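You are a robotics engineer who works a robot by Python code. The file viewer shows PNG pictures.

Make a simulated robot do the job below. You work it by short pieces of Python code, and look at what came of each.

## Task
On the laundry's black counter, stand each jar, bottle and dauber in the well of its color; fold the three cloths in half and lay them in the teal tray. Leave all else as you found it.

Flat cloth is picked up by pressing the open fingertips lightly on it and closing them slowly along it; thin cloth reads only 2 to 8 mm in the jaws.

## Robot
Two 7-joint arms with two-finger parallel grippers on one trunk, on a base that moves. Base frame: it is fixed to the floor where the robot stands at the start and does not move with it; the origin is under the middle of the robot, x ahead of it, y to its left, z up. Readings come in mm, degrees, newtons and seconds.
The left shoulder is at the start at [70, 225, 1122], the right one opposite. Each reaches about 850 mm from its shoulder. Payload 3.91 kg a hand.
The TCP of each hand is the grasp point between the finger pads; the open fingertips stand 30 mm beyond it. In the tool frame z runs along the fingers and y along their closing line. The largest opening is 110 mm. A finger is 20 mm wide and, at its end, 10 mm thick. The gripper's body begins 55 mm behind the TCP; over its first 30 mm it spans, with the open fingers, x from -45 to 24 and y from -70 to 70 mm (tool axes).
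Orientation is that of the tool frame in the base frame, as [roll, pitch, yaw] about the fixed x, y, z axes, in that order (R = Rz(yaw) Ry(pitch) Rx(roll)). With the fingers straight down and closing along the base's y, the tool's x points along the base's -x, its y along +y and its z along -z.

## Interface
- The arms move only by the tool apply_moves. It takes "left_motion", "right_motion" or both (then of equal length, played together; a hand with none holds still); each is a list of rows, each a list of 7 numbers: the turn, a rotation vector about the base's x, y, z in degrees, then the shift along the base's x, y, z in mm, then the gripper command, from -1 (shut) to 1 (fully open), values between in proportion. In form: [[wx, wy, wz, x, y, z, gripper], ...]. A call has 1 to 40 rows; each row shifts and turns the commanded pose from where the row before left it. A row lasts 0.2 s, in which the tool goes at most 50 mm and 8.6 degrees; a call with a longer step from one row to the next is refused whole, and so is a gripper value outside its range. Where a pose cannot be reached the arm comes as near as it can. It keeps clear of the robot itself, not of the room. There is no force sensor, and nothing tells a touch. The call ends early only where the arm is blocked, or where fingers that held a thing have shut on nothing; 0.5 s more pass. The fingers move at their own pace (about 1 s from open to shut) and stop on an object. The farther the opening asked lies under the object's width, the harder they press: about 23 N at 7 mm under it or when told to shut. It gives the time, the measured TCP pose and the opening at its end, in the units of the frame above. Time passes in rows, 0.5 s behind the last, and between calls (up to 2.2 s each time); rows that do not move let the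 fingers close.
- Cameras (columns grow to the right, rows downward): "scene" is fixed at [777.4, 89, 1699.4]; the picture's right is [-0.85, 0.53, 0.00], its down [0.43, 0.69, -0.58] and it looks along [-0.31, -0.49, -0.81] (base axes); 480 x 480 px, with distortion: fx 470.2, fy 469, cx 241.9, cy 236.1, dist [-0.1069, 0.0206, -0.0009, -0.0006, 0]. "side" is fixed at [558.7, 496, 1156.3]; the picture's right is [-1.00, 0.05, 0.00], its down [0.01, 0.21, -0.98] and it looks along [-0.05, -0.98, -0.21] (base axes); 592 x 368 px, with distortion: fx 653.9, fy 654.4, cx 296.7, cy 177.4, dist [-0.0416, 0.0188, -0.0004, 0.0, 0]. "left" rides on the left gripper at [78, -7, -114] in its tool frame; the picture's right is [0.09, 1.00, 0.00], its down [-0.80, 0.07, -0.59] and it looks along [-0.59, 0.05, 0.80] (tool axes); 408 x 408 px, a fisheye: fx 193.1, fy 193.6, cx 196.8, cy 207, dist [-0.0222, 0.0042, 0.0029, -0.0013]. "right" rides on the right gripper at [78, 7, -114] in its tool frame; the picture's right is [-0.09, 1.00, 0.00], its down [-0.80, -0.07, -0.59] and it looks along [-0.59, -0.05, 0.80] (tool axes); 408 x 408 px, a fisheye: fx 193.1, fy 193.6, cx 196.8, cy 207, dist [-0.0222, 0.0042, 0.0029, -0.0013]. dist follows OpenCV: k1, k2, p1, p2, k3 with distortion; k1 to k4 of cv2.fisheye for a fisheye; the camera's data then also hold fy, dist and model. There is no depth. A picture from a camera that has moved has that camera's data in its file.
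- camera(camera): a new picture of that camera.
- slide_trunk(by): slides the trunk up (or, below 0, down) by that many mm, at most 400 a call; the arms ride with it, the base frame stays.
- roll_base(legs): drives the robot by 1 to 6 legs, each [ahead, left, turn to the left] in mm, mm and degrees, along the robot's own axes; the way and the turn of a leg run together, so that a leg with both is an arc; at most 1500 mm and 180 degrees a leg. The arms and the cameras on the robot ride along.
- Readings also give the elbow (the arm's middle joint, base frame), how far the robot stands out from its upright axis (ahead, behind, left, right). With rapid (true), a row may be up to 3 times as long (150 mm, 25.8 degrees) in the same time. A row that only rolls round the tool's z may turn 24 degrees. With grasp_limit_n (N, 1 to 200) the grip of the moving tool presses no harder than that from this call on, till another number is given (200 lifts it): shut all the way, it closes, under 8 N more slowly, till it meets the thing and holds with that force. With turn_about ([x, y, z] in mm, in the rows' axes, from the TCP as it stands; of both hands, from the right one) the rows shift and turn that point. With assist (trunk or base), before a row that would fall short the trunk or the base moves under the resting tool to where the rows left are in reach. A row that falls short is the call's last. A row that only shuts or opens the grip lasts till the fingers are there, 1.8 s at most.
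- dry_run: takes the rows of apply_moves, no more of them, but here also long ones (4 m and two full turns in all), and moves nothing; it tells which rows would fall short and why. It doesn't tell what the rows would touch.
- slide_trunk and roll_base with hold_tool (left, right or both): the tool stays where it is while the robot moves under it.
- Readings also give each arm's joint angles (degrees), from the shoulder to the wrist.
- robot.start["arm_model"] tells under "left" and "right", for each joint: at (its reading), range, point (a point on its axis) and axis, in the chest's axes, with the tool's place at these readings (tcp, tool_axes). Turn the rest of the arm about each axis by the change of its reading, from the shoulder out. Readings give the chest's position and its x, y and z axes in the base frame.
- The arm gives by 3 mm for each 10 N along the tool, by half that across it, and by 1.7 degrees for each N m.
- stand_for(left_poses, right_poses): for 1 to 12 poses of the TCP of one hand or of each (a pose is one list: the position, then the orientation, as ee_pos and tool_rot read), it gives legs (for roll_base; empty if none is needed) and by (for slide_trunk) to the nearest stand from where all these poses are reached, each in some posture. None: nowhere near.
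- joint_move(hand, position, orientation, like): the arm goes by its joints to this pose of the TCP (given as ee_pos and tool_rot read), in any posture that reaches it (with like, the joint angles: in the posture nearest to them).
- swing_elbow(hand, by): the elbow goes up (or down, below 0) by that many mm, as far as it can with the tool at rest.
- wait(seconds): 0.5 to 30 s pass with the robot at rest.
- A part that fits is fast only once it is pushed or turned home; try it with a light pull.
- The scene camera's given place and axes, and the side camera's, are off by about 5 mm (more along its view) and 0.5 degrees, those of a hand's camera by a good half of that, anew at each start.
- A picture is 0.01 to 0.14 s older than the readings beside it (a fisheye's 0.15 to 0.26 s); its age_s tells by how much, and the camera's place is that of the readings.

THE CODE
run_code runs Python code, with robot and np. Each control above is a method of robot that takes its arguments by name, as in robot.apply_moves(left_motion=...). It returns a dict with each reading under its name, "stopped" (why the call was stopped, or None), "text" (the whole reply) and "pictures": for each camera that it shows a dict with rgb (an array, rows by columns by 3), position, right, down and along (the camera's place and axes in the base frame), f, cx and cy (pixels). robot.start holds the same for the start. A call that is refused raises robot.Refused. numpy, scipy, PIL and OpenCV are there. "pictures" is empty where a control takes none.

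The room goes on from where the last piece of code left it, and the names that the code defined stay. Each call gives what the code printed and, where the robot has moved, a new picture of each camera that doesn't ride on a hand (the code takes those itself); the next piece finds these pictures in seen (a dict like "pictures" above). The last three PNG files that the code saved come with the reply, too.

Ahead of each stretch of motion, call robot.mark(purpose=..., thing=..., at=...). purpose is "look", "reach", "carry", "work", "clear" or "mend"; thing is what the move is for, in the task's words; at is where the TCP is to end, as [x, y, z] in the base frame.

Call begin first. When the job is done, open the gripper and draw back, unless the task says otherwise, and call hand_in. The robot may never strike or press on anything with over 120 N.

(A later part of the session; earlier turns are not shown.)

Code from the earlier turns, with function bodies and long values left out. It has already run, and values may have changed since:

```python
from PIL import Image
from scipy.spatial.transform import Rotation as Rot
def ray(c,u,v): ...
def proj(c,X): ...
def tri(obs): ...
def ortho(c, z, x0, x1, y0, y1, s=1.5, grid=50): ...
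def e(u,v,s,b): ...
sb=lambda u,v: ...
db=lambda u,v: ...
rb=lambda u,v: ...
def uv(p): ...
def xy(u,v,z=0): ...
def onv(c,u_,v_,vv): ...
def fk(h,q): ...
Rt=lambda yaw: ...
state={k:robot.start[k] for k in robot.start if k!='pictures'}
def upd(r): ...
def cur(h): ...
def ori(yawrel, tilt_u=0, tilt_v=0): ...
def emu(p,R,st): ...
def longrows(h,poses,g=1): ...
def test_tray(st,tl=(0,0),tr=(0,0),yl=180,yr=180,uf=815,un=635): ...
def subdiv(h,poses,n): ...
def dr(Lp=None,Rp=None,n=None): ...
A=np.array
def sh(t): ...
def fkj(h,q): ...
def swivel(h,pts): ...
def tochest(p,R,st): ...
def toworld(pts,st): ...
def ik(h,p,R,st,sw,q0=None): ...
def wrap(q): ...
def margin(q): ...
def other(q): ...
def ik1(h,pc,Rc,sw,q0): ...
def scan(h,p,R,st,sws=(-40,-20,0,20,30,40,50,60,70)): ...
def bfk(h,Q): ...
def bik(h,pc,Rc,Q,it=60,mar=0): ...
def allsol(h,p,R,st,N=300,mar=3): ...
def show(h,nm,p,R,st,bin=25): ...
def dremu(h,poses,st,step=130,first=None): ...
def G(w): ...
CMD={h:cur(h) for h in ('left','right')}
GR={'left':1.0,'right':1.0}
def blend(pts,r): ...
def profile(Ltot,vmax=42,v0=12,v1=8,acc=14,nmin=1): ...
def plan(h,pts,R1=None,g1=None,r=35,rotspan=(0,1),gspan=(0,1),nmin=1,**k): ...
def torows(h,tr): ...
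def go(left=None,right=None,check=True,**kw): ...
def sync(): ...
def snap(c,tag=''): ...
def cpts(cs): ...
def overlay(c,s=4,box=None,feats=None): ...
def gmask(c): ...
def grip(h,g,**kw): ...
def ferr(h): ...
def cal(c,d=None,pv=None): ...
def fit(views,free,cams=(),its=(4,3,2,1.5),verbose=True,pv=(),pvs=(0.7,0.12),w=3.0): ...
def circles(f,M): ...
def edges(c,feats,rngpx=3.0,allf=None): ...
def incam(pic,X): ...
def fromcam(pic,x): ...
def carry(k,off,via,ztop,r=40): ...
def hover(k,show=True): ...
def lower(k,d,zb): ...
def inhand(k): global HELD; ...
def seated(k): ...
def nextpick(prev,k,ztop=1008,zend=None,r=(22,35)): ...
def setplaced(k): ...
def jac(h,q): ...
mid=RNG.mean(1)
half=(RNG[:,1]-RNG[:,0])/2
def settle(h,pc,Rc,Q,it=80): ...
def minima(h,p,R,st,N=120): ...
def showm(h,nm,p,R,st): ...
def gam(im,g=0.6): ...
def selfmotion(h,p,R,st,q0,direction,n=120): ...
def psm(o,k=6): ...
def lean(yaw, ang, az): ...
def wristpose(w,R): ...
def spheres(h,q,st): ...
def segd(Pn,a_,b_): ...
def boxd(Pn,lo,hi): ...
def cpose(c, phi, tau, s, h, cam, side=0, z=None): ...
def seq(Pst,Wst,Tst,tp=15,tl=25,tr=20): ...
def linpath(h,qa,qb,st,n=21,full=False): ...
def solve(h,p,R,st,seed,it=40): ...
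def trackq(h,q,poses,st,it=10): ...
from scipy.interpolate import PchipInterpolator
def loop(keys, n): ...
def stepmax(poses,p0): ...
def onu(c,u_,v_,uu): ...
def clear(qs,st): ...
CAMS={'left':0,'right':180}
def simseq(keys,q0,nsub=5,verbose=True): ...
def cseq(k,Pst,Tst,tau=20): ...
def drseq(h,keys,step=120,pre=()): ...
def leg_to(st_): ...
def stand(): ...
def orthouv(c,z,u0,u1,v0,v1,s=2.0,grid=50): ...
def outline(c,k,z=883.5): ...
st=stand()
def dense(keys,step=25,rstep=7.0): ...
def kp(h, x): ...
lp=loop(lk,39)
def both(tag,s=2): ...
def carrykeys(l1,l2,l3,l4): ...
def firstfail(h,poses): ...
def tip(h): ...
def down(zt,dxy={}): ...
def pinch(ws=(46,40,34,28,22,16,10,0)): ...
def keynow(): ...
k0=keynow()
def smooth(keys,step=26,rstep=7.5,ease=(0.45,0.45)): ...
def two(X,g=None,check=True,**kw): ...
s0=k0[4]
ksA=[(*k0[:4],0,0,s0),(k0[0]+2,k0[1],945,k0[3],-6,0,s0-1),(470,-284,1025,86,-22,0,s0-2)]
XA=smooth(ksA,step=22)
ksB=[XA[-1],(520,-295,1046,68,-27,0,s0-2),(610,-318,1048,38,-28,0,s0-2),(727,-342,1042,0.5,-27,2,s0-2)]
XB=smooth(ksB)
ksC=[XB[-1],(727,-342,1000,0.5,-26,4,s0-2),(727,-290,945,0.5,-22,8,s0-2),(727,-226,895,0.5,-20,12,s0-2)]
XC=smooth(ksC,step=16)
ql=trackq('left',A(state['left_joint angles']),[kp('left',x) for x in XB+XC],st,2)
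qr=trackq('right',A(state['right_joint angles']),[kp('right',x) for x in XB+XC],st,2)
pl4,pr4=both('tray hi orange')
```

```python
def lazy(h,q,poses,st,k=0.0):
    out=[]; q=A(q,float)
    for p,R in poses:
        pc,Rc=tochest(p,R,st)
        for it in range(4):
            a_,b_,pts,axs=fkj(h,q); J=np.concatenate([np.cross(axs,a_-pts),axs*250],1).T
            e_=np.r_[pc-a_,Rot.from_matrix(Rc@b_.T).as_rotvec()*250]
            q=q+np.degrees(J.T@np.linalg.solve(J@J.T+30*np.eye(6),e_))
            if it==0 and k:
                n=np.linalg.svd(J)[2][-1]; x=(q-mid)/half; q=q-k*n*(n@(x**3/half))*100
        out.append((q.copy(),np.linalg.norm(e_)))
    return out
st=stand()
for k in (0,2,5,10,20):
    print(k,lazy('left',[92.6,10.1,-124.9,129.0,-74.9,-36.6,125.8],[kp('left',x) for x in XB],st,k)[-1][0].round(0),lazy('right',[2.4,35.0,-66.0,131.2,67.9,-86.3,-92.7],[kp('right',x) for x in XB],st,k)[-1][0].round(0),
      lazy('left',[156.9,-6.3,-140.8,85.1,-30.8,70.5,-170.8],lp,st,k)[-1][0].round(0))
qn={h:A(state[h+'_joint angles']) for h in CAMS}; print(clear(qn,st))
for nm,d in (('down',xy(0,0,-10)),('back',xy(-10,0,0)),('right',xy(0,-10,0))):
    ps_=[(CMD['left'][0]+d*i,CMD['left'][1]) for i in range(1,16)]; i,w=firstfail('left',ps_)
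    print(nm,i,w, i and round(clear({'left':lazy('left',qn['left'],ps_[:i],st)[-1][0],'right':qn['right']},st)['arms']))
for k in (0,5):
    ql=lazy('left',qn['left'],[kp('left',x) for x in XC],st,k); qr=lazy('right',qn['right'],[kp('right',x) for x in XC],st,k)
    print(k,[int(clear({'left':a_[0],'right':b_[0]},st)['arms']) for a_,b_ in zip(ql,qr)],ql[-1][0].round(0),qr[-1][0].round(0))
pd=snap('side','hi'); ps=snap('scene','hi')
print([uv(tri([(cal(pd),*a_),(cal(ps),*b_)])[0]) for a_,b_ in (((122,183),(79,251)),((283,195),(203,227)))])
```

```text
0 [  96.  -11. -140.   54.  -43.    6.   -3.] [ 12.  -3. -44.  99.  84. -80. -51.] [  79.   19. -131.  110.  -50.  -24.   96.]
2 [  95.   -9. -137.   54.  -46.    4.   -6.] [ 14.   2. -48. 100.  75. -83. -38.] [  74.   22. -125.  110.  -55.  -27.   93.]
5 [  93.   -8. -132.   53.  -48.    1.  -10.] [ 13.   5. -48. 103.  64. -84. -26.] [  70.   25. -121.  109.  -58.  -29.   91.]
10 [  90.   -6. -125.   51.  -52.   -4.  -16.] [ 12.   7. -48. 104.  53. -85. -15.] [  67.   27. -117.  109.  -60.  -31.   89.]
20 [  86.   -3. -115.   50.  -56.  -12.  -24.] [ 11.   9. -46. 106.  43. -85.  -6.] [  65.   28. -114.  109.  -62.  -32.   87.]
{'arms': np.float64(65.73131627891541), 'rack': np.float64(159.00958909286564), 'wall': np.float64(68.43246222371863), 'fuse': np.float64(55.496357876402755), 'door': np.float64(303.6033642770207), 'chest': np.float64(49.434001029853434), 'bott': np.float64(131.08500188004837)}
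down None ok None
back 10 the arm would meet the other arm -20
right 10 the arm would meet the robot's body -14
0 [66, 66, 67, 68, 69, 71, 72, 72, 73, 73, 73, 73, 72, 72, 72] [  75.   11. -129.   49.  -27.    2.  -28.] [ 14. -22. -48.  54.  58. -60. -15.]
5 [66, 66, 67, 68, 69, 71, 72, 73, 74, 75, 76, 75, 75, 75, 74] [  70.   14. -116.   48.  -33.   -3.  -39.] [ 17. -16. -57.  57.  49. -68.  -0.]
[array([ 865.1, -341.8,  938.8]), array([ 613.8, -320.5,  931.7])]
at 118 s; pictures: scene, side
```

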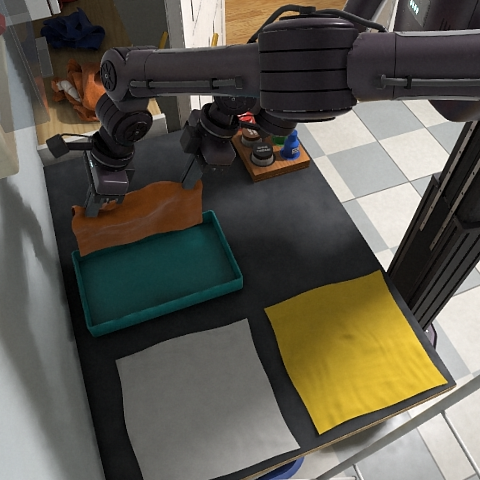

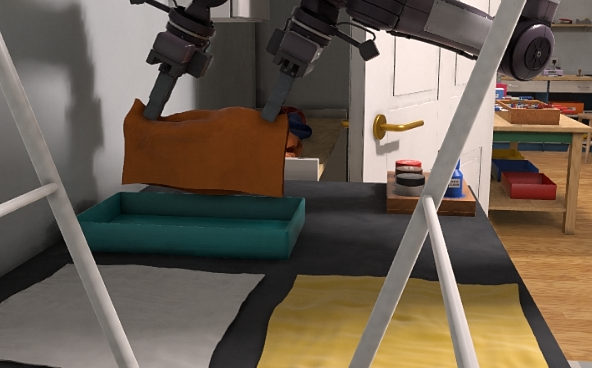

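```python
s1=s0-2
ksC=[XB[-1],(722,-343,1003,0.5,-25,3,s1),(723,-326,983,0.5,-24,4,s1),(724,-296,959,0.5,-22,6,s1),(725,-263,930,0.5,-21,7,s1),(726,-227,897,0.5,-20,8,s1)]
XC=smooth(ksC,step=15)
print(len(XC),[firstfail(h,[kp(h,x) for x in XC]) for h in CAMS])
robot.mark(purpose='carry',thing='orange cloth',at=list(map(float,kp('left',XC[-1])[0])))
r=two(XC)
pl4,pr4=both('tray lo orange')
```

```text
15 [(None, 'ok'), (None, 'ok')]
left uv [ 805.6 -222.   925. ] err [0.2 0.1 0.1] rot err 0.3 gap 2.3 q [73.5, 10.2, -122.0, 47.4, -34.8, -2.8, -33.2] elbow [ 542.  -25. 1341.]
right uv [ 626.2 -224.1  925.4] err [-0.  -0.4  0.5] rot err 0.3 gap 2.3 q [19.1, -6.0, -59.4, 67.9, 27.3, -74.3, 22.5] elbow [ 293. -427. 1158.]
t 123.5 stopped None chest z 1435.0
at 124 s; pictures: scene, side, a.png
```

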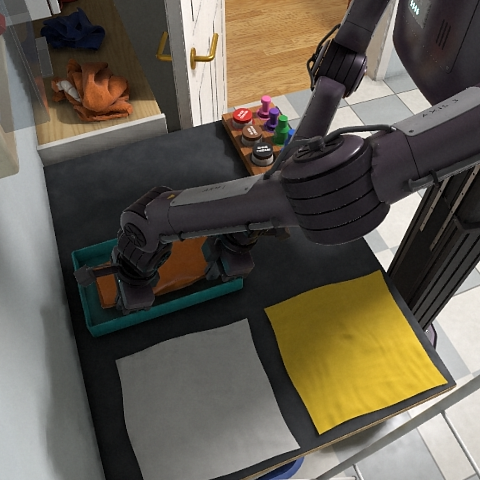

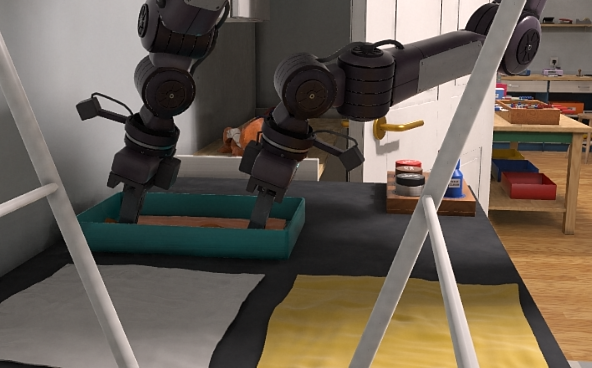

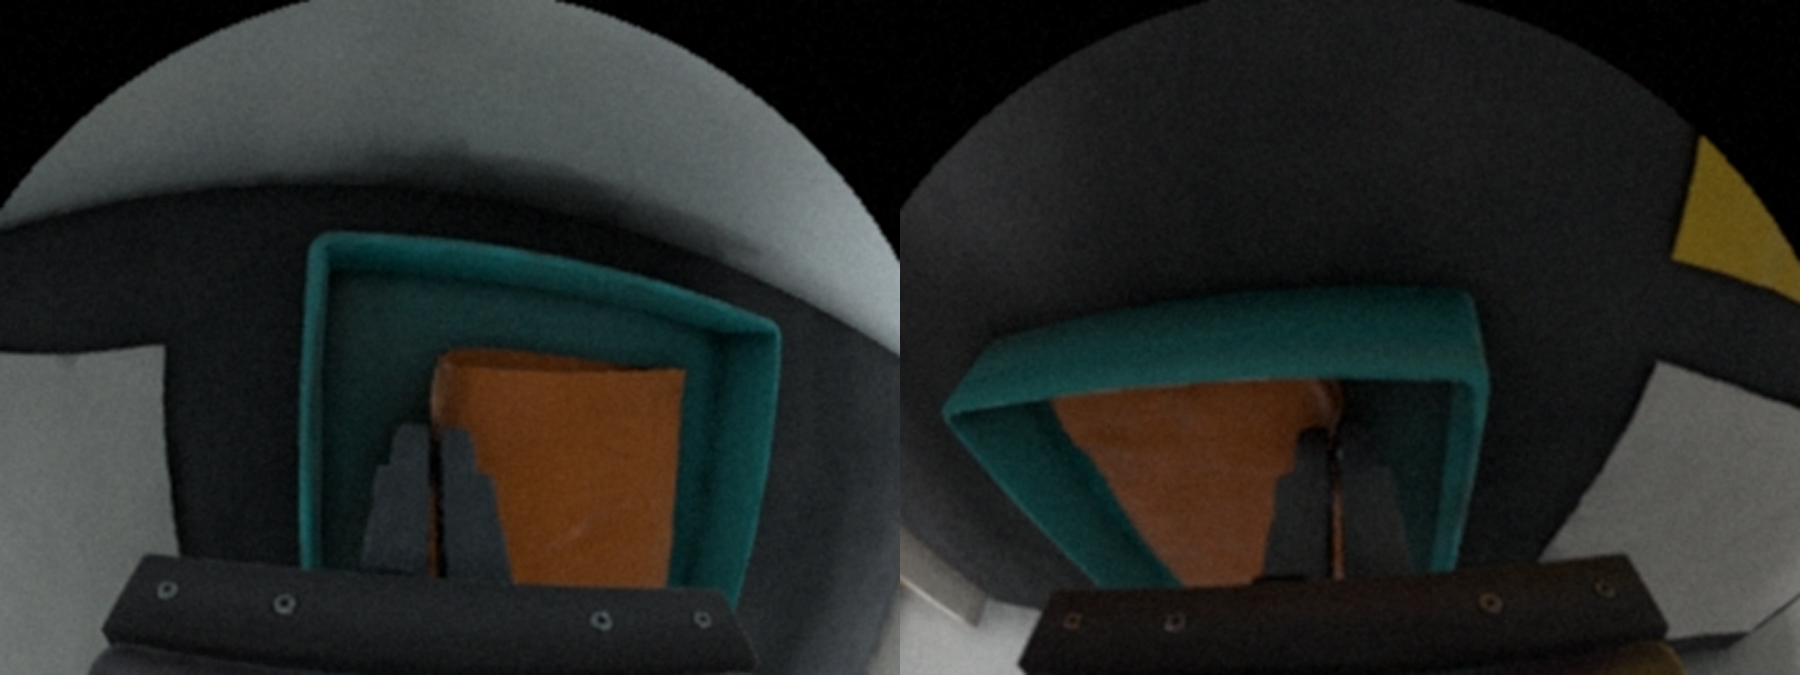

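```python
def simlazy(X,st_,ks_=(0,3,8),q0=None,every=None):
    for k in ks_:
        q0_=q0 or {h:A(state[h+'_joint angles']) for h in CAMS}
        ql=lazy('left',q0_['left'],[kp('left',x) for x in X],st_,k); qr=lazy('right',q0_['right'],[kp('right',x) for x in X],st_,k)
        C=[clear({'left':a_[0],'right':b_[0]},st_) for a_,b_ in zip(ql,qr)]
        print('k',k,{kk:int(min(c_[kk] for c_ in C)) for kk in C[0] if min(c_[kk] for c_ in C)<90},'margins %.0f %.0f'%(min(margin(x[0]) for x in ql),min(margin(x[0]) for x in qr)))
        if every and k==3:
            for i in list(range(0,len(X),every))+[len(X)-1]: print('   ',i,X[i][:6].round(0),ql[i][0].round(0),uv(toworld(fkj('left',ql[i][0])[2],st_)[3]).round(0),qr[i][0].round(0),'rack %.0f arms %.0f'%(C[i]['rack'],C[i]['arms']))
    return ql,qr
xl=XC[-1]
for lv in (0,-10,-18):
    print('lean',lv)
    back=[xl,(718,-222,955,0.5,-21,6,s1),(690,-200,985,15,-24,2,180),(560,-80,975,62,-15,lv*.6,180),(445,-8,935,88,-3,lv,180),(437.5,-5,905,90,0,lv,180)]
    Xb=smooth(back,step=40,rstep=8); Xp=[A((437.5,-5,z,90,0,lv,180.)) for z in (893,883)]
    Xl=smooth([Xp[-1],(440,-7,945,90,-6,lv*.8,179),(475,-40,1025,85,-22,lv*.4,178),(540,-130,1046,62,-27,0,178),(640,-250,1048,30,-28,0,178),(722,-340,1042,0.5,-27,2,178)])
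    simlazy(Xb+Xp+Xl,st,every=5); print(len(Xb))
```

```text
lean 0
k 0 {'arms': 64, 'rack': -34, 'wall': 49, 'fuse': 52, 'chest': 7} margins 2 12
k 3 {'arms': 64, 'rack': -27, 'wall': 49, 'fuse': 45, 'chest': 7} margins 2 12
    0 [ 725. -227.  914.    0.  -20.    8.] [  75.   12. -121.   51.  -37.   -4.  -33.] [ 551.  -18. 1351.] [ 19.  -5. -60.  71.  28. -76.  22.] rack 144 arms 77
    5 [ 660. -172.  984.   28.  -23.    1.] [  82.   39. -113.   91.  -49.  -26.   -4.] [ 531.  113. 1394.] [ 17.   6. -66.  97.  20. -85.   8.] rack 103 arms 78
    10 [556. -77. 974.  63. -15.   0.] [  76.   71. -112.  116.  -49.  -30.   20.] [ 420.  239. 1400.] [ 13.   0. -66.  95.   4. -92. -10.] rack 25 arms 85
    15 [441.  -6. 922.  89.  -2.   0.] [  64.   88. -119.  121.  -39.  -27.   30.] [ 336.  276. 1413.] [  6. -10. -64.  81.  -8. -92. -27.] rack -16 arms 86
    20 [438.  -6. 913.  90.  -2.   0.] [  60.   87. -117.  121.  -35.  -28.   29.] [ 337.  276. 1411.] [  6. -10. -66.  80.  -8. -90. -26.] rack -19 arms 85
    25 [ 475.  -40. 1025.   85.  -22.    0.] [  61.  104. -111.  142.  -25.  -42.   15.] [ 263.  285. 1455.] [ 20.   2. -80. 105.  -2. -98. -12.] rack -21 arms 84
    30 [ 533. -120. 1045.   65.  -27.    0.] [ 69.  74. -99. 135. -57. -49.  33.] [ 404.  247. 1395.] [ 23.  15. -79. 116.   5. -96.   1.] rack 18 arms 81
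    35 [ 594. -196. 1048.   45.  -28.    0.] [ 74.  48. -96. 115. -69. -44.  26.] [ 503.  154. 1374.] [ 18.  22. -69. 120.  12. -91.   5.] rack 71 arms 77
    40 [ 656. -268. 1048.   25.  -28.    0.] [ 79.  26. -97.  89. -68. -36.   3.] [ 550.   49. 1378.] [ 10.  20. -55. 117.  18. -87.   5.] rack 125 arms 68
    45 [ 716. -334. 1043.    3.  -27.    2.] [  81.    3. -101.   55.  -60.  -24.  -28.] [ 553.  -69. 1384.] [ 10.  12. -45. 109.  24. -86.  10.] rack 156 arms 65
    46 [ 722. -340. 1042.    0.  -27.    2.] [  81.    0. -102.   51.  -60.  -22.  -31.] [ 550.  -83. 1383.] [ 10.  11. -44. 108.  24. -86.  11.] rack 158 arms 65
k 8 {'arms': 64, 'rack': -21, 'wall': 49, 'fuse': 41, 'chest': 7} margins 2 12
17
lean -10
k 0 {'arms': 64, 'rack': -30, 'wall': 49, 'fuse': 52, 'chest': 18} margins 2 15
k 3 {'arms': 64, 'rack': -24, 'wall': 49, 'fuse': 45, 'chest': 18} margins 1 15
    0 [ 725. -227.  914.    0.  -20.    8.] [  75.   12. -121.   51.  -37.   -4.  -33.] [ 551.  -18. 1351.] [ 19.  -5. -60.  71.  28. -76.  22.] rack 144 arms 77
    5 [ 660. -172.  984.   28.  -23.   -1.] [  82.   37. -113.   90.  -51.  -27.   -2.] [ 534.  106. 1394.] [ 15.   6. -63.  97.  19. -84.   7.] rack 106 arms 77
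    10 [555. -77. 974.  63. -15.  -6.] [  77.   65. -112.  115.  -57.  -35.   29.] [ 445.  220. 1395.] [  7.   2. -60.  98.   1. -86. -13.] rack 34 arms 83
    15 [441.  -6. 922.  89.  -2. -10.] [  64.   79. -118.  122.  -50.  -38.   45.] [ 376.  260. 1393.] [ -1.  -7. -57.  87. -13. -84. -30.] rack 8 arms 84
    20 [438.  -6. 913.  90.  -2.  -9.] [  60.   79. -116.  121.  -46.  -39.   42.] [ 370.  262. 1392.] [  0.  -6. -59.  86. -12. -83. -29.] rack 6 arms 83
    25 [ 475.  -40. 1025.   85.  -22.   -4.] [  62.  100. -111.  143.  -31.  -48.   21.] [ 282.  285. 1444.] [ 18.   5. -78. 107.  -3. -94. -12.] rack -22 arms 83
    30 [ 533. -121. 1046.   64.  -27.   -0.] [  69.   73. -100.  134.  -57.  -49.   33.] [ 406.  246. 1395.] [ 23.  15. -79. 116.   4. -96.   2.] rack 18 arms 81
    35 [ 594. -196. 1048.   45.  -28.    0.] [ 75.  47. -97. 115. -69. -44.  27.] [ 504.  153. 1375.] [ 18.  22. -69. 120.  11. -91.   6.] rack 72 arms 77
    40 [ 656. -268. 1048.   25.  -28.    0.] [ 79.  26. -98.  89. -67. -36.   3.] [ 551.   48. 1380.] [ 10.  20. -55. 117.  17. -87.   6.] rack 125 arms 68
    45 [ 716. -334. 1043.    3.  -27.    2.] [  81.    3. -102.   55.  -60.  -23.  -28.] [ 553.  -70. 1385.] [ 10.  12. -45. 109.  23. -86.  11.] rack 156 arms 65
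    46 [ 722. -340. 1042.    1.  -27.    2.] [  81.    0. -102.   51.  -59.  -22.  -31.] [ 550.  -83. 1384.] [ 10.  11. -44. 108.  23. -86.  12.] rack 158 arms 65
k 8 {'arms': 64, 'rack': -18, 'wall': 49, 'fuse': 41, 'chest': 18} margins 1 15
17
lean -18
k 0 {'arms': 64, 'rack': -19, 'wall': 49, 'fuse': 52, 'chest': 18} margins 2 15
k 3 {'arms': 64, 'rack': -15, 'wall': 49, 'fuse': 45, 'chest': 18} margins 2 15
    0 [ 725. -227.  914.    0.  -20.    8.] [  75.   12. -121.   51.  -37.   -4.  -33.] [ 551.  -18. 1351.] [ 19.  -5. -60.  71.  28. -76.  22.] rack 144 arms 77
    5 [ 660. -173.  984.   28.  -23.   -1.] [  82.   36. -113.   90.  -52.  -27.   -2.] [ 536.  102. 1394.] [ 14.   6. -62.  98.  19. -83.   7.] rack 107 arms 76
    10 [555. -77. 974.  63. -15. -11.] [  77.   59. -112.  114.  -65.  -37.   36.] [ 466.  201. 1389.] [  2.   1. -55. 101.  -2. -82. -16.] rack 45 arms 82
    15 [441.  -6. 922.  89.  -2. -18.] [  64.   69. -118.  120.  -63.  -43.   60.] [ 417.  235. 1372.] [ -7.  -7. -49.  91. -19. -78. -33.] rack 11 arms 81
    20 [438.  -6. 913.  90.  -2. -16.] [  61.   71. -117.  120.  -58.  -44.   56.] [ 406.  241. 1371.] [ -5.  -5. -52.  89. -18. -77. -31.] rack 5 arms 82
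    25 [ 474.  -39. 1025.   85.  -22.   -7.] [  65.   96. -112.  142.  -39.  -53.   29.] [ 301.  284. 1433.] [ 16.   6. -76. 109.  -4. -91. -13.] rack -15 arms 82
    30 [ 533. -121. 1046.   64.  -27.   -0.] [  71.   73. -102.  134.  -57.  -48.   33.] [ 409.  245. 1397.] [ 23.  15. -78. 116.   3. -96.   2.] rack 20 arms 81
    35 [ 594. -197. 1048.   45.  -28.    0.] [ 76.  47. -98. 115. -69. -43.  27.] [ 506.  152. 1380.] [ 17.  22. -68. 120.  10. -91.   6.] rack 75 arms 77
    40 [ 656. -268. 1048.   25.  -28.    0.] [ 80.  25. -99.  89. -67. -35.   4.] [ 552.   47. 1384.] [ 10.  20. -54. 117.  16. -87.   7.] rack 126 arms 68
    45 [ 716. -334. 1043.    3.  -27.    2.] [  82.    3. -103.   55.  -60.  -22.  -27.] [ 554.  -71. 1388.] [ 10.  12. -45. 109.  22. -86.  12.] rack 156 arms 65
    46 [ 722. -340. 1042.    0.  -27.    2.] [  81.    0. -104.   51.  -59.  -21.  -30.] [ 551.  -84. 1387.] [ 10.  11. -44. 108.  23. -86.  12.] rack 159 arms 65
k 8 {'arms': 64, 'rack': -11, 'wall': 49, 'fuse': 42, 'chest': 19} margins 2 16
17
at 124 s; pictures: none, as the robot has not moved
```

```python
qn={h:A(state[h+'_joint angles']) for h in CAMS}
for via_ in [(690,-200,975,15,-26,2,180),(650,-160,975,30,-26,0,180),(620,-130,970,40,-28,0,180)]:
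    X1=smooth([xl,(718,-222,950,0.5,-21,6,s1),via_],step=35,rstep=8)
    ql=lazy('left',qn['left'],[kp('left',x) for x in X1],st,3)[-1][0]; qr=lazy('right',qn['right'],[kp('right',x) for x in X1],st,3)[-1][0]
    pc,Rc=tochest(*kp('left',X1[-1]),st); q=ql.copy(); prev=None; o=[]
    for i in range(90):
        J,pts_=jac('left',q); nv=np.linalg.svd(J)[2][-1]
        if prev is None: nv*=np.sign(swivel('left',fkj('left',q+nv)[2])-swivel('left',pts_))
        elif nv@prev<0: nv=-nv
        prev=nv; o.append((swivel('left',pts_),q.copy(),toworld(pts_,st)))
        if o[-1][0]>168 or o[-1][0]<0: break
        q=q+nv*4
        for _ in range(3):
            a_,b_,_,_=fkj('left',q); J,_=jac('left',q); q=q+np.degrees(np.linalg.pinv(J)@np.r_[pc-a_,Rot.from_matrix(Rc@b_.T).as_rotvec()*250])
    C=[clear({'left':x[1],'right':qr},st) for x in o]
    print(via_,{kk:int(min(c_[kk] for c_ in C)) for kk in ('arms','rack','chest')},'margin %.0f'%min(margin(x[1]) for x in o)); psm(o,7)
    qd=[x[1] for x in o if x[0]>152][0]
    for lv in (0,-10):
        Xb=smooth([via_,(540,-60,960,68,-15,lv*.6,180),(445,-8,930,88,-3,lv,180),(437.5,-5,905,90,0,lv,180)],step=40,rstep=8); Xp=[A((437.5,-5,z,90,0,lv,180.)) for z in (893,883)]
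        Xl=smooth([Xp[-1],(442,-7,945,90,-8,lv*.8,179),(485,-40,1025,85,-24,lv*.4,178),(550,-130,1046,62,-28,0,178),(640,-250,1048,30,-28,0,178),(722,-340,1042,0.5,-27,2,178)])
        print('  lv',lv); simlazy(Xb+Xp+Xl+XC,st,ks_=(3,),q0={'left':qd,'right':qr},every=6 if via_[0]==650 else None)
```

```text
(690, -200, 975, 15, -26, 2, 180) {'arms': 29, 'rack': 60, 'chest': 51} margin 29
   sw   64 [  82.   28. -116.   80.  -45.  -24.  -16.] H 0.50 m31 elbow [ 549.   62. 1388.]
   sw   81 [ 70.  32. -96.  79. -51. -33. -27.] H 0.34 m33 elbow [ 531.   83. 1341.]
   sw   97 [ 57.  33. -77.  78. -53. -42. -40.] H 0.27 m31 elbow [ 507.   90. 1296.]
   sw  113 [ 44.  30. -58.  78. -53. -51. -53.] H 0.26 m31 elbow [ 478.   86. 1252.]
   sw  130 [ 33.  26. -41.  79. -49. -60. -69.] H 0.26 m35 elbow [ 445.   72. 1213.]
   sw  144 [ 25.  20. -29.  81. -39. -67. -88.] H 0.30 m43 elbow [ 412.   51. 1183.]
   sw  156 [  19.   14.  -23.   83.  -24.  -71. -109.] H 0.42 m37 elbow [ 385.   28. 1164.]
   sw  165 [  15.    8.  -19.   84.   -6.  -72. -129.] H 0.65 m31 elbow [ 365.    4. 1154.]
   sw  169 [  15.    6.  -18.   84.    2.  -73. -138.] H 0.77 m29 elbow [ 359.   -7. 1151.]
  lv 0
k 3 {'arms': 25, 'rack': -19, 'wall': 48, 'fuse': 75, 'chest': -56} margins -26 12
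  lv -10
k 3 {'arms': 50, 'rack': 4, 'wall': 48, 'fuse': 75, 'chest': -21} margins 1 15
(650, -160, 975, 30, -26, 0, 180) {'arms': 49, 'rack': -6, 'chest': 59} margin 28
   sw   68 [  80.   42. -114.   95.  -46.  -32.   -3.] H 0.48 m33 elbow [ 523.  128. 1387.]
   sw   83 [ 66.  45. -94.  94. -51. -39. -13.] H 0.33 m33 elbow [ 499.  146. 1342.]
   sw   96 [ 51.  45. -74.  94. -54. -46. -23.] H 0.28 m30 elbow [ 472.  151. 1298.]
   sw  111 [ 36.  42. -55.  93. -56. -53. -34.] H 0.27 m28 elbow [ 441.  146. 1255.]
   sw  126 [ 24.  36. -37.  94. -54. -61. -48.] H 0.28 m30 elbow [ 405.  128. 1213.]
   sw  141 [ 14.  28. -24.  95. -47. -68. -67.] H 0.28 m37 elbow [ 368.  102. 1179.]
   sw  152 [  8.  21. -16.  97. -33. -72. -87.] H 0.33 m43 elbow [ 337.   75. 1158.]
   sw  161 [   4.   15.  -14.   98.  -16.  -74. -108.] H 0.46 m38 elbow [ 315.   50. 1147.]
   sw  168 [   2.   10.  -13.   98.    3.  -74. -128.] H 0.67 m33 elbow [ 301.   25. 1140.]
   sw  168 [   2.   10.  -13.   98.    3.  -74. -128.] H 0.67 m33 elbow [ 301.   25. 1140.]
  lv 0
k 3 {'arms': 24, 'rack': -19, 'wall': 48, 'fuse': 75, 'chest': -55} margins -24 12
    0 [ 642. -151.  975.   33.  -25.    0.] [  4.  20. -13.  99. -34. -73. -86.] [ 321.   75. 1155.] [ 18.   8. -71.  97.  19. -82.   9.] rack 58 arms 76
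    6 [514. -44. 955.  74. -12.   0.] [-19. -15.  36. 120. -52. -83. -82.] [ 174.  -65. 1153.] [ 12.  -2. -69.  91.  -1. -91. -14.] rack 54 arms 86
    12 [438.  -5. 883.  90.   0.   0.] [-26. -15.  42. 113. -47. -81. -77.] [ 136.  -61. 1167.] [  6. -11. -63.  73.  -9. -86. -27.] rack -18 arms 86
    18 [ 468.  -26. 1007.   87.  -20.    0.] [   0.  -47.   78.  137.  -62.  -79. -102.] [ 231. -219. 1217.] [ 19.  -0. -80. 100.  -4. -97. -13.] rack 7 arms 24
    24 [ 541. -117. 1045.   65.  -28.    0.] [-29.   7.  10. 135. -35. -77. -72.] [ 143.   44. 1166.] [ 24.  15. -79. 115.   4. -95.   1.] rack 107 arms 81
    30 [ 609. -210. 1048.   41.  -28.    0.] [  2.  15. -15. 114. -36. -86. -74.] [ 305.   51. 1145.] [ 16.  22. -66. 119.  13. -90.   5.] rack 88 arms 75
    36 [ 680. -296. 1046.   16.  -28.    1.] [ 31.   8. -33.  82. -39. -82. -85.] [ 434.  -15. 1189.] [  9.  17. -50. 115.  20. -87.   7.] rack 128 arms 66
    42 [ 724. -343. 1024.    1.  -26.    2.] [ 48.  -0. -43.  54. -36. -68. -95.] [ 487.  -71. 1245.] [  9.  11. -43. 105.  23. -84.  11.] rack 148 arms 68
    48 [ 724. -295.  958.    0.  -22.    6.] [ 44.   5. -42.  51. -37. -57. -97.] [ 480.  -41. 1230.] [ 15.   6. -53.  89.  26. -81.  17.] rack 140 arms 62
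    54 [ 726. -232.  902.    0.  -20.    8.] [  41.   11.  -43.   47.  -37.  -46. -100.] [ 474.   -9. 1222.] [ 19.  -5. -59.  69.  26. -74.  24.] rack 127 arms 52
    55 [ 726. -227.  897.    0.  -20.    8.] [  41.   11.  -43.   46.  -36.  -45. -101.] [ 474.   -7. 1222.] [ 19.  -6. -60.  67.  25. -74.  24.] rack 126 arms 52
  lv -10
k 3 {'arms': 53, 'rack': 4, 'wall': 48, 'fuse': 75, 'chest': -4} margins 3 15
    0 [ 642. -151.  975.   34.  -25.   -1.] [  5.  20. -13.  99. -34. -73. -85.] [ 322.   76. 1155.] [ 17.   8. -70.  97.  19. -82.   9.] rack 56 arms 76
    6 [514. -44. 955.  74. -12.  -7.] [-28.   4.  19. 122. -36. -81. -73.] [ 144.   31. 1163.] [  6.  -0. -63.  95.  -4. -85. -17.] rack 74 arms 84
    12 [438.  -5. 883.  90.   0. -10.] [-40.   6.  18. 116. -29. -77. -63.] [  97.   53. 1193.] [  0.  -8. -56.  80. -15. -79. -30.] rack 7 arms 84
    18 [ 468.  -26. 1007.   87.  -20.   -5.] [-42. -17.  36. 139. -47. -69. -70.] [  72.  -60. 1207.] [ 16.   3. -77. 103.  -5. -91. -14.] rack 20 arms 83
    24 [ 541. -118. 1045.   65.  -28.   -0.] [-28.   7.  11. 135. -39. -77. -68.] [ 148.   48. 1165.] [ 24.  15. -79. 115.   4. -95.   1.] rack 103 arms 81
    30 [ 609. -210. 1048.   41.  -28.    0.] [  3.  15. -15. 113. -39. -86. -71.] [ 308.   50. 1145.] [ 16.  22. -66. 119.  12. -90.   6.] rack 88 arms 75
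    36 [ 680. -296. 1046.   16.  -28.    1.] [ 32.   8. -33.  82. -41. -81. -82.] [ 437.  -14. 1191.] [  9.  17. -50. 115.  19. -87.   8.] rack 128 arms 66
    42 [ 724. -343. 1024.    1.  -26.    2.] [ 48.  -0. -44.  54. -38. -68. -93.] [ 490.  -71. 1247.] [  9.  11. -43. 105.  23. -84.  11.] rack 148 arms 68
    48 [ 724. -295.  958.    0.  -22.    6.] [ 45.   5. -43.  51. -38. -56. -95.] [ 483.  -40. 1233.] [ 15.   6. -53.  89.  25. -81.  18.] rack 140 arms 63
    54 [ 726. -232.  902.    0.  -20.    8.] [ 42.  11. -44.  47. -37. -45. -99.] [ 476.   -8. 1224.] [ 19.  -5. -59.  69.  25. -74.  24.] rack 127 arms 54
    55 [ 726. -227.  897.    0.  -20.    8.] [ 42.  11. -44.  46. -37. -44. -99.] [ 476.   -6. 1224.] [ 19.  -6. -60.  67.  25. -74.  25.] rack 126 arms 53
(620, -130, 970, 40, -28, 0, 180) {'arms': 59, 'rack': -60, 'chest': 60} margin 31
   sw   70 [  78.   53. -116.  105.  -40.  -39.    1.] H 0.49 m31 elbow [ 489.  176. 1386.]
   sw   82 [ 62.  56. -95. 105. -43. -43.  -8.] H 0.31 m39 elbow [ 462.  192. 1347.]
   sw   93 [ 45.  56. -75. 105. -46. -47. -16.] H 0.22 m38 elbow [ 435.  198. 1311.]
   sw  104 [ 29.  54. -55. 104. -47. -52. -26.] H 0.20 m37 elbow [ 404.  195. 1273.]
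   sw  118 [ 15.  47. -37. 104. -46. -57. -39.] H 0.21 m38 elbow [ 368.  181. 1233.]
   sw  133 [  4.  38. -22. 105. -42. -63. -56.] H 0.24 m39 elbow [ 327.  154. 1195.]
   sw  147 [ -3.  28. -13. 106. -32. -67. -76.] H 0.30 m38 elbow [ 290.  117. 1167.]
   sw  158 [ -7.  19.  -8. 107. -17. -70. -97.] H 0.42 m37 elbow [ 262.   81. 1150.]
   sw  167 [  -9.   11.   -6.  107.   -1.  -70. -119.] H 0.62 m34 elbow [ 245.   44. 1141.]
   sw  169 [  -9.   10.   -6.  107.    1.  -70. -122.] H 0.66 m33 elbow [ 243.   38. 1140.]
  lv 0
k 3 {'arms': 25, 'rack': -19, 'wall': 48, 'fuse': 75, 'chest': -56} margins -25 12
  lv -10
k 3 {'arms': 51, 'rack': 4, 'wall': 48, 'fuse': 75, 'chest': -17} margins 2 15
at 124 s; pictures: none, as the robot has not moved
```

```python
def release(w=22): return go(**{h:[(CMD[h][0],CMD[h][1],G(w))] for h in CAMS},check=False)
via_=(690,-200,975,15,-26,2,180)
robot.mark(purpose='clear',thing='orange cloth',at=list(map(float,kp('left',A(via_,float))[0])))
r=release(22)
X1=smooth([xl,(719,-224,925,0.5,-20,8,s1),(711,-219,952,2,-22,6,s1),via_],step=28,rstep=8)
gs=[G(22 if x[2]<950 else 22+min(1,(x[2]-950)/22)*30) for x in X1]
r=two(X1,g=gs)
pl4,pr4=both('after orange')
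robot.mark(purpose='reach',thing='yellow cloth',at=list(map(float,xy(437,75,935))))
dz=1172-state['left_elbow'][2]; print(dz)
r=upd(robot.swing_elbow(hand='left',by=float(dz))); print(r['text']); print(uv(cur('left')[0]),cur('left')[0]-CMD['left'][0],swivel('left',fkj('left',state['left_joint angles'])[2]))
```

```text
left uv [ 805.6 -222.5  925.5] err [ 0.1 -0.4  0.6] rot err 0.5 gap 22.4 q [73.5, 9.8, -121.9, 46.7, -35.4, -2.1, -33.3] elbow [ 542.  -28. 1340.]
right uv [ 626.5 -224.1  924.7] err [ 0.3 -0.4 -0.2] rot err 0.4 gap 22.4 q [19.1, -6.1, -59.3, 67.6, 27.2, -74.2, 22.4] elbow [ 294. -426. 1158.]
t 124.3 stopped None chest z 1435.0
left uv [ 763.7 -175.5 1002. ] err [-0.   0.2  0.1] rot err 0.3 gap 52.4 q [83.2, 27.3, -117.0, 80.0, -45.1, -23.1, -14.3] elbow [ 546.   60. 1394.]
right uv [ 590.1 -222.5 1002.5] err [ 0.1 -0.2  0.6] rot err 0.2 gap 52.4 q [17.8, 6.3, -65.8, 93.5, 26.6, -81.2, 14.9] elbow [ 276. -488. 1152.]
t 126.5 stopped None chest z 1435.0
-222.0
clock: 129.1
left_ee_pos: [715.4, -318.5, 1001.7]
left_tool_rot: [170.7, -24.1, 6.0]
left_finger_gap: 52.4
left_joint angles: [22.7, 16.6, -26.1, 81.7, -33.8, -69.1, -96.1]
left_elbow: [397.0, -35.0, 1175.0]
right_ee_pos: [536.5, -331.2, 1002.5]
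right_tool_rot: [-170.8, 24.4, -173.8]
right_finger_gap: 52.4
right_joint angles: [17.8, 6.2, -65.6, 93.3, 26.6, -81.1, 14.8]
right_elbow: [178.0, -531.0, 1152.0]
trunk travel left (down, up): [-931.0, 9.0]
robot x, y, heading: [108.8, -249.7, -21.0]
stands out: [630.0, 260.0, 380.0, 300.0]
chest position: [108.9, -248.3, 1435.3]
chest axes: [[0.9348, -0.3552, -0.0033], [0.3552, 0.9348, -0.0006], [0.0033, -0.0007, 1.0]]
[ 763.  -176.1 1001.7] [-0.8 -0.3 -0.2] 149.57558223881085
at 129 s; pictures: scene, side, a.png
```

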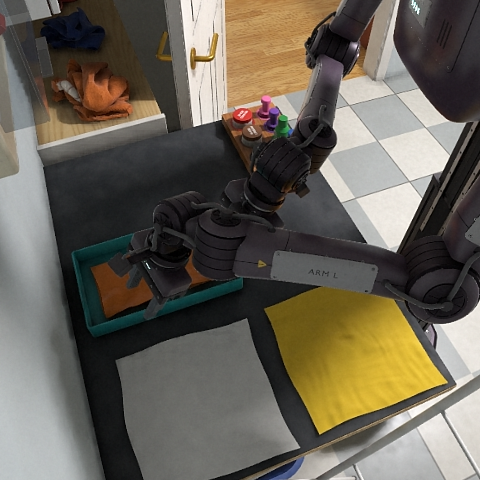

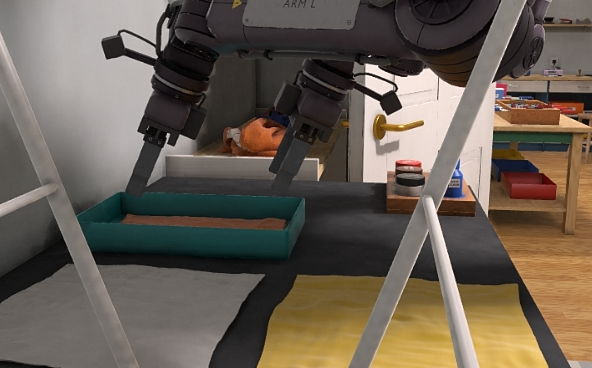

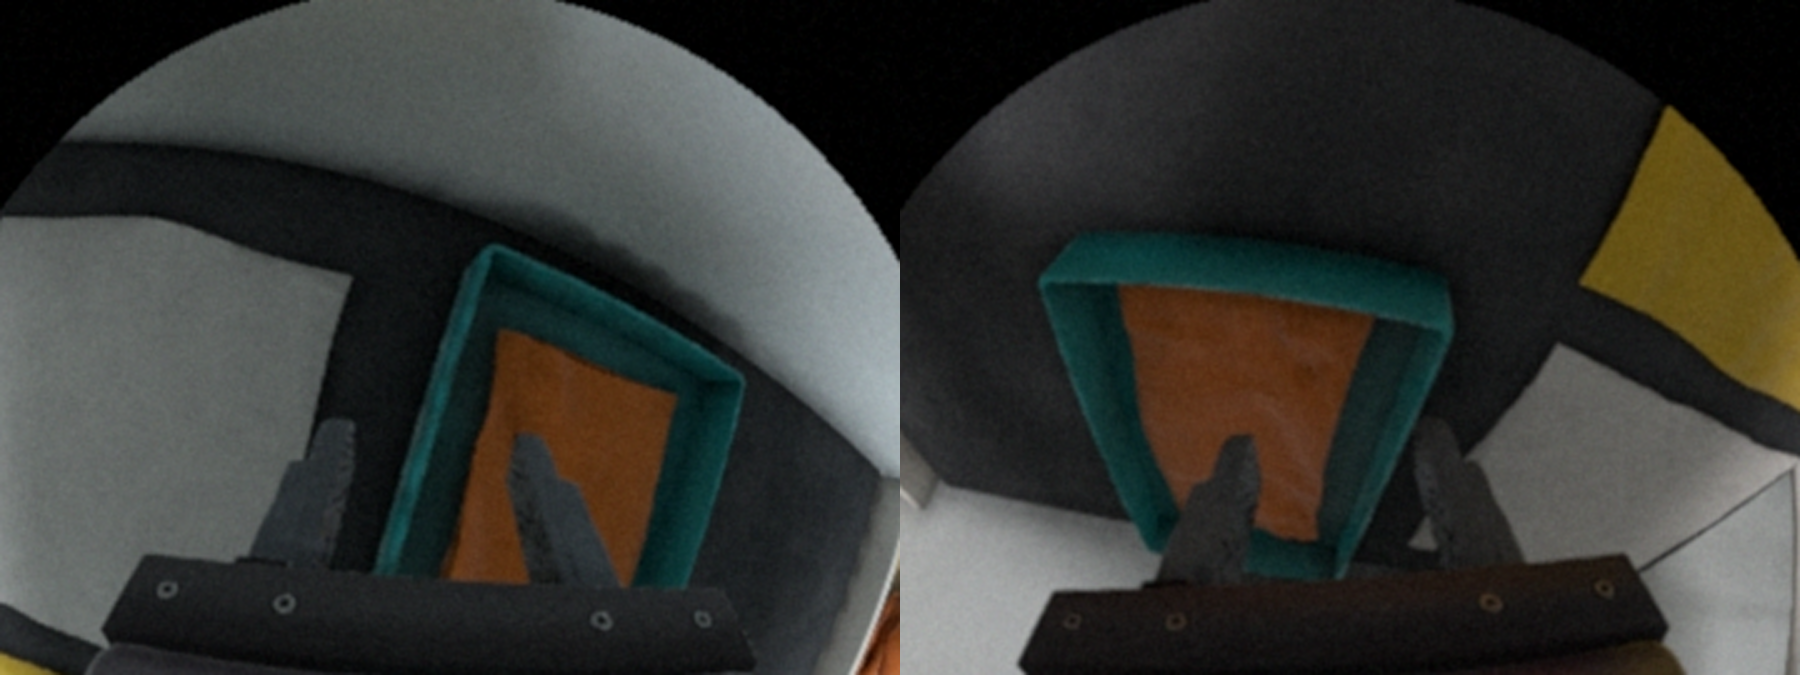

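```python
pd=snap('side','x'); cd=cal(pd); p_,R_l=cur('left')
for px in [(102,40),(107,60),(120,34),(126,52)]:
    d=ray(cd,*px); n_=R_l.apply([0,1,0]); t=((p_-7*n_-cd['position'])@n_)/(d@n_); print(px,R_l.inv().apply(cd['position']+t*d-p_))
st=stand(); via_=A(via_,float)
def yellowpath(lv,cv=-9,sp=176,mid1=(550,-70,958,62,-16),l1=(446,945,-8),l2=(492,-42,1022,85,-22),f2=0.7):
    Xb=smooth([via_,(*mid1,lv*.75,sp),(448,cv-4,930,88,-3,lv,sp),(437.5,cv,906,90,0,lv,sp)],step=40,rstep=8)
    Xp=[A((437.5,cv,z,90,0,lv,sp),float) for z in (895,887,883)]
    Xl=smooth([Xp[-1],(l1[0],cv-2,l1[1],90,l1[2],lv,sp-1),(*l2,lv*f2,sp-2),(560,-135,1046,62,-27,lv*.25,sp-2),(645,-252,1048,30,-28,0,sp-2),(724,-341,1042,0.5,-27,2,sp-2)],step=32,rstep=8)
    return Xb,Xp,Xl
for lv in (-14,-18,-22):
    Xb,Xp,Xl=yellowpath(lv); X=Xb+Xp+Xl; print('lv',lv,len(Xb),len(X))
    simlazy(X,st,ks_=(1,3,8),every=4 if lv==-18 else None)
    print([ (h,firstfail(h,[kp(h,x) for x in X[:40]])) for h in CAMS])
```

```text
(102, 40) [  98.9   -7.  -127.6]
(107, 60) [  85.8   -7.  -107.9]
(120, 34) [  82.4   -7.  -142.7]
(126, 52) [  68.8   -7.  -125.8]
lv -14 13 38
k 1 {'arms': 61, 'rack': 24, 'wall': 74, 'fuse': 75, 'chest': 20} margins 3 16
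k 3 {'arms': 61, 'rack': 24, 'wall': 74, 'fuse': 75, 'chest': 21} margins 3 16
k 8 {'arms': 61, 'rack': 24, 'wall': 74, 'fuse': 75, 'chest': 21} margins 3 16
[('left', (None, 'ok')), ('right', (None, 'ok'))]
lv -18 13 38
k 1 {'arms': 61, 'rack': 36, 'wall': 74, 'fuse': 75, 'chest': 21} margins 3 16
k 3 {'arms': 61, 'rack': 36, 'wall': 74, 'fuse': 75, 'chest': 21} margins 3 16
    0 [ 682. -190.  975.   18.  -26.    1.] [ 20.  18. -25.  85. -33. -71. -94.] [ 390.   49. 1171.] [ 16.   6. -66.  94.  25. -80.  13.] rack 64 arms 71
    4 [ 606. -114.  967.   45.  -21.   -9.] [ -3.  22. -11. 106. -30. -81. -79.] [ 287.   93. 1156.] [  7.   5. -60.  99.   8. -77.  -2.] rack 66 arms 73
    8 [513. -46. 952.  72. -12. -16.] [-29.  24.   1. 121. -20. -84. -65.] [ 170.  126. 1186.] [ -1.   1. -54.  98. -11. -77. -18.] rack 70 arms 77
    12 [438.  -9. 906.  90.   0. -18.] [-42.  21.   4. 120. -14. -83. -56.] [ 111.  123. 1214.] [ -6.  -7. -47.  87. -24. -76. -30.] rack 37 arms 78
    16 [438.  -9. 897.  90.  -2. -18.] [-43.  25.   2. 119. -13. -80. -53.] [ 116.  138. 1221.] [ -5.  -5. -50.  87. -23. -73. -28.] rack 37 arms 78
    20 [ 477.  -30. 1008.   87.  -19.  -14.] [-54.  32.   8. 140. -10. -75. -50.] [ 100.  175. 1268.] [  8.   6. -67. 107. -10. -82. -17.] rack 55 arms 76
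    24 [ 542. -109. 1044.   69.  -26.   -6.] [-29.  21.   1. 135. -23. -82. -65.] [ 165.  111. 1180.] [ 16.  14. -70. 116.  -1. -89.  -5.] rack 90 arms 76
    28 [ 599. -191. 1047.   47.  -28.   -2.] [ -3.  17. -14. 118. -29. -87. -75.] [ 282.   67. 1147.] [ 14.  20. -63. 119.   6. -89.   3.] rack 89 arms 73
    32 [ 657. -267. 1048.   25.  -28.    0.] [ 20.  11. -27.  95. -34. -85. -83.] [ 390.   12. 1164.] [ 10.  19. -54. 117.  13. -88.   8.] rack 101 arms 65
    36 [ 716. -333. 1043.    3.  -27.    2.] [ 43.   2. -39.  64. -36. -74. -95.] [ 475.  -57. 1227.] [ 10.  12. -44. 109.  19. -86.  13.] rack 144 arms 62
    37 [ 724. -341. 1042.    0.  -27.    2.] [ 46.  -0. -41.  59. -35. -72. -97.] [ 483.  -68. 1238.] [ 10.  11. -43. 107.  20. -86.  14.] rack 147 arms 62
k 8 {'arms': 61, 'rack': 36, 'wall': 74, 'fuse': 75, 'chest': 22} margins 3 16
[('left', (None, 'ok')), ('right', (None, 'ok'))]
lv -22 13 38
k 1 {'arms': 61, 'rack': 46, 'wall': 74, 'fuse': 75, 'chest': 21} margins 4 16
k 3 {'arms': 61, 'rack': 46, 'wall': 74, 'fuse': 75, 'chest': 22} margins 4 16
k 8 {'arms': 61, 'rack': 45, 'wall': 74, 'fuse': 75, 'chest': 23} margins 4 16
[('left', (None, 'ok')), ('right', (None, 'ok'))]
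at 129 s; pictures: scene, side
```

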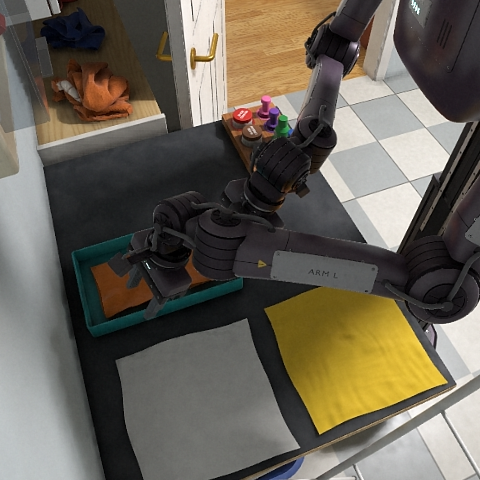

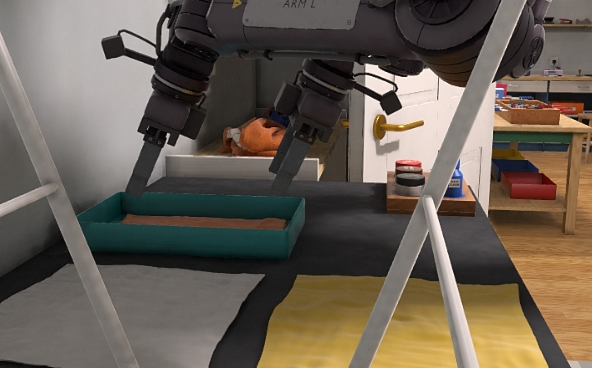

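```python
Xb,Xp,Xl=yellowpath(-15,cv=-8,sp=178)
robot.mark(purpose='reach',thing='yellow cloth',at=list(map(float,kp('left',Xp[-1])[0])))
r=two(Xb)
pl4,pr4=both('pre yellow')
Image.fromarray(np.hstack([orthouv(pl4,883,290,590,-20,150,3),orthouv(pr4,883,290,590,-160,10,3)])).save('b.png')
print(clear({h:A(state[h+'_joint angles']) for h in CAMS},st))
```

```text
left uv [436.8  73.3 935. ] err [-0.6  0.2  0. ] rot err 0.2 gap 52.4 q [-41.2, 14.0, 10.2, 120.3, -20.6, -82.7, -58.7] elbow [  96.   92. 1204.]
right uv [ 437.7 -105.2  935.2] err [ 0.1 -0.5  0.2] rot err 0.3 gap 52.4 q [-4.2, -7.2, -49.2, 86.7, -20.7, -79.3, -30.8] elbow [ 180. -403. 1140.]
t 132.3 stopped None chest z 1435.3
{'arms': np.float64(80.81881761496133), 'rack': np.float64(30.76917085381495), 'wall': np.float64(397.22793164104615), 'fuse': np.float64(365.92770720047713), 'door': np.float64(377.9160933354791), 'chest': np.float64(21.297359548056548), 'bott': np.float64(164.72218981225436)}
at 132 s; pictures: scene, side, a.png, b.png
```

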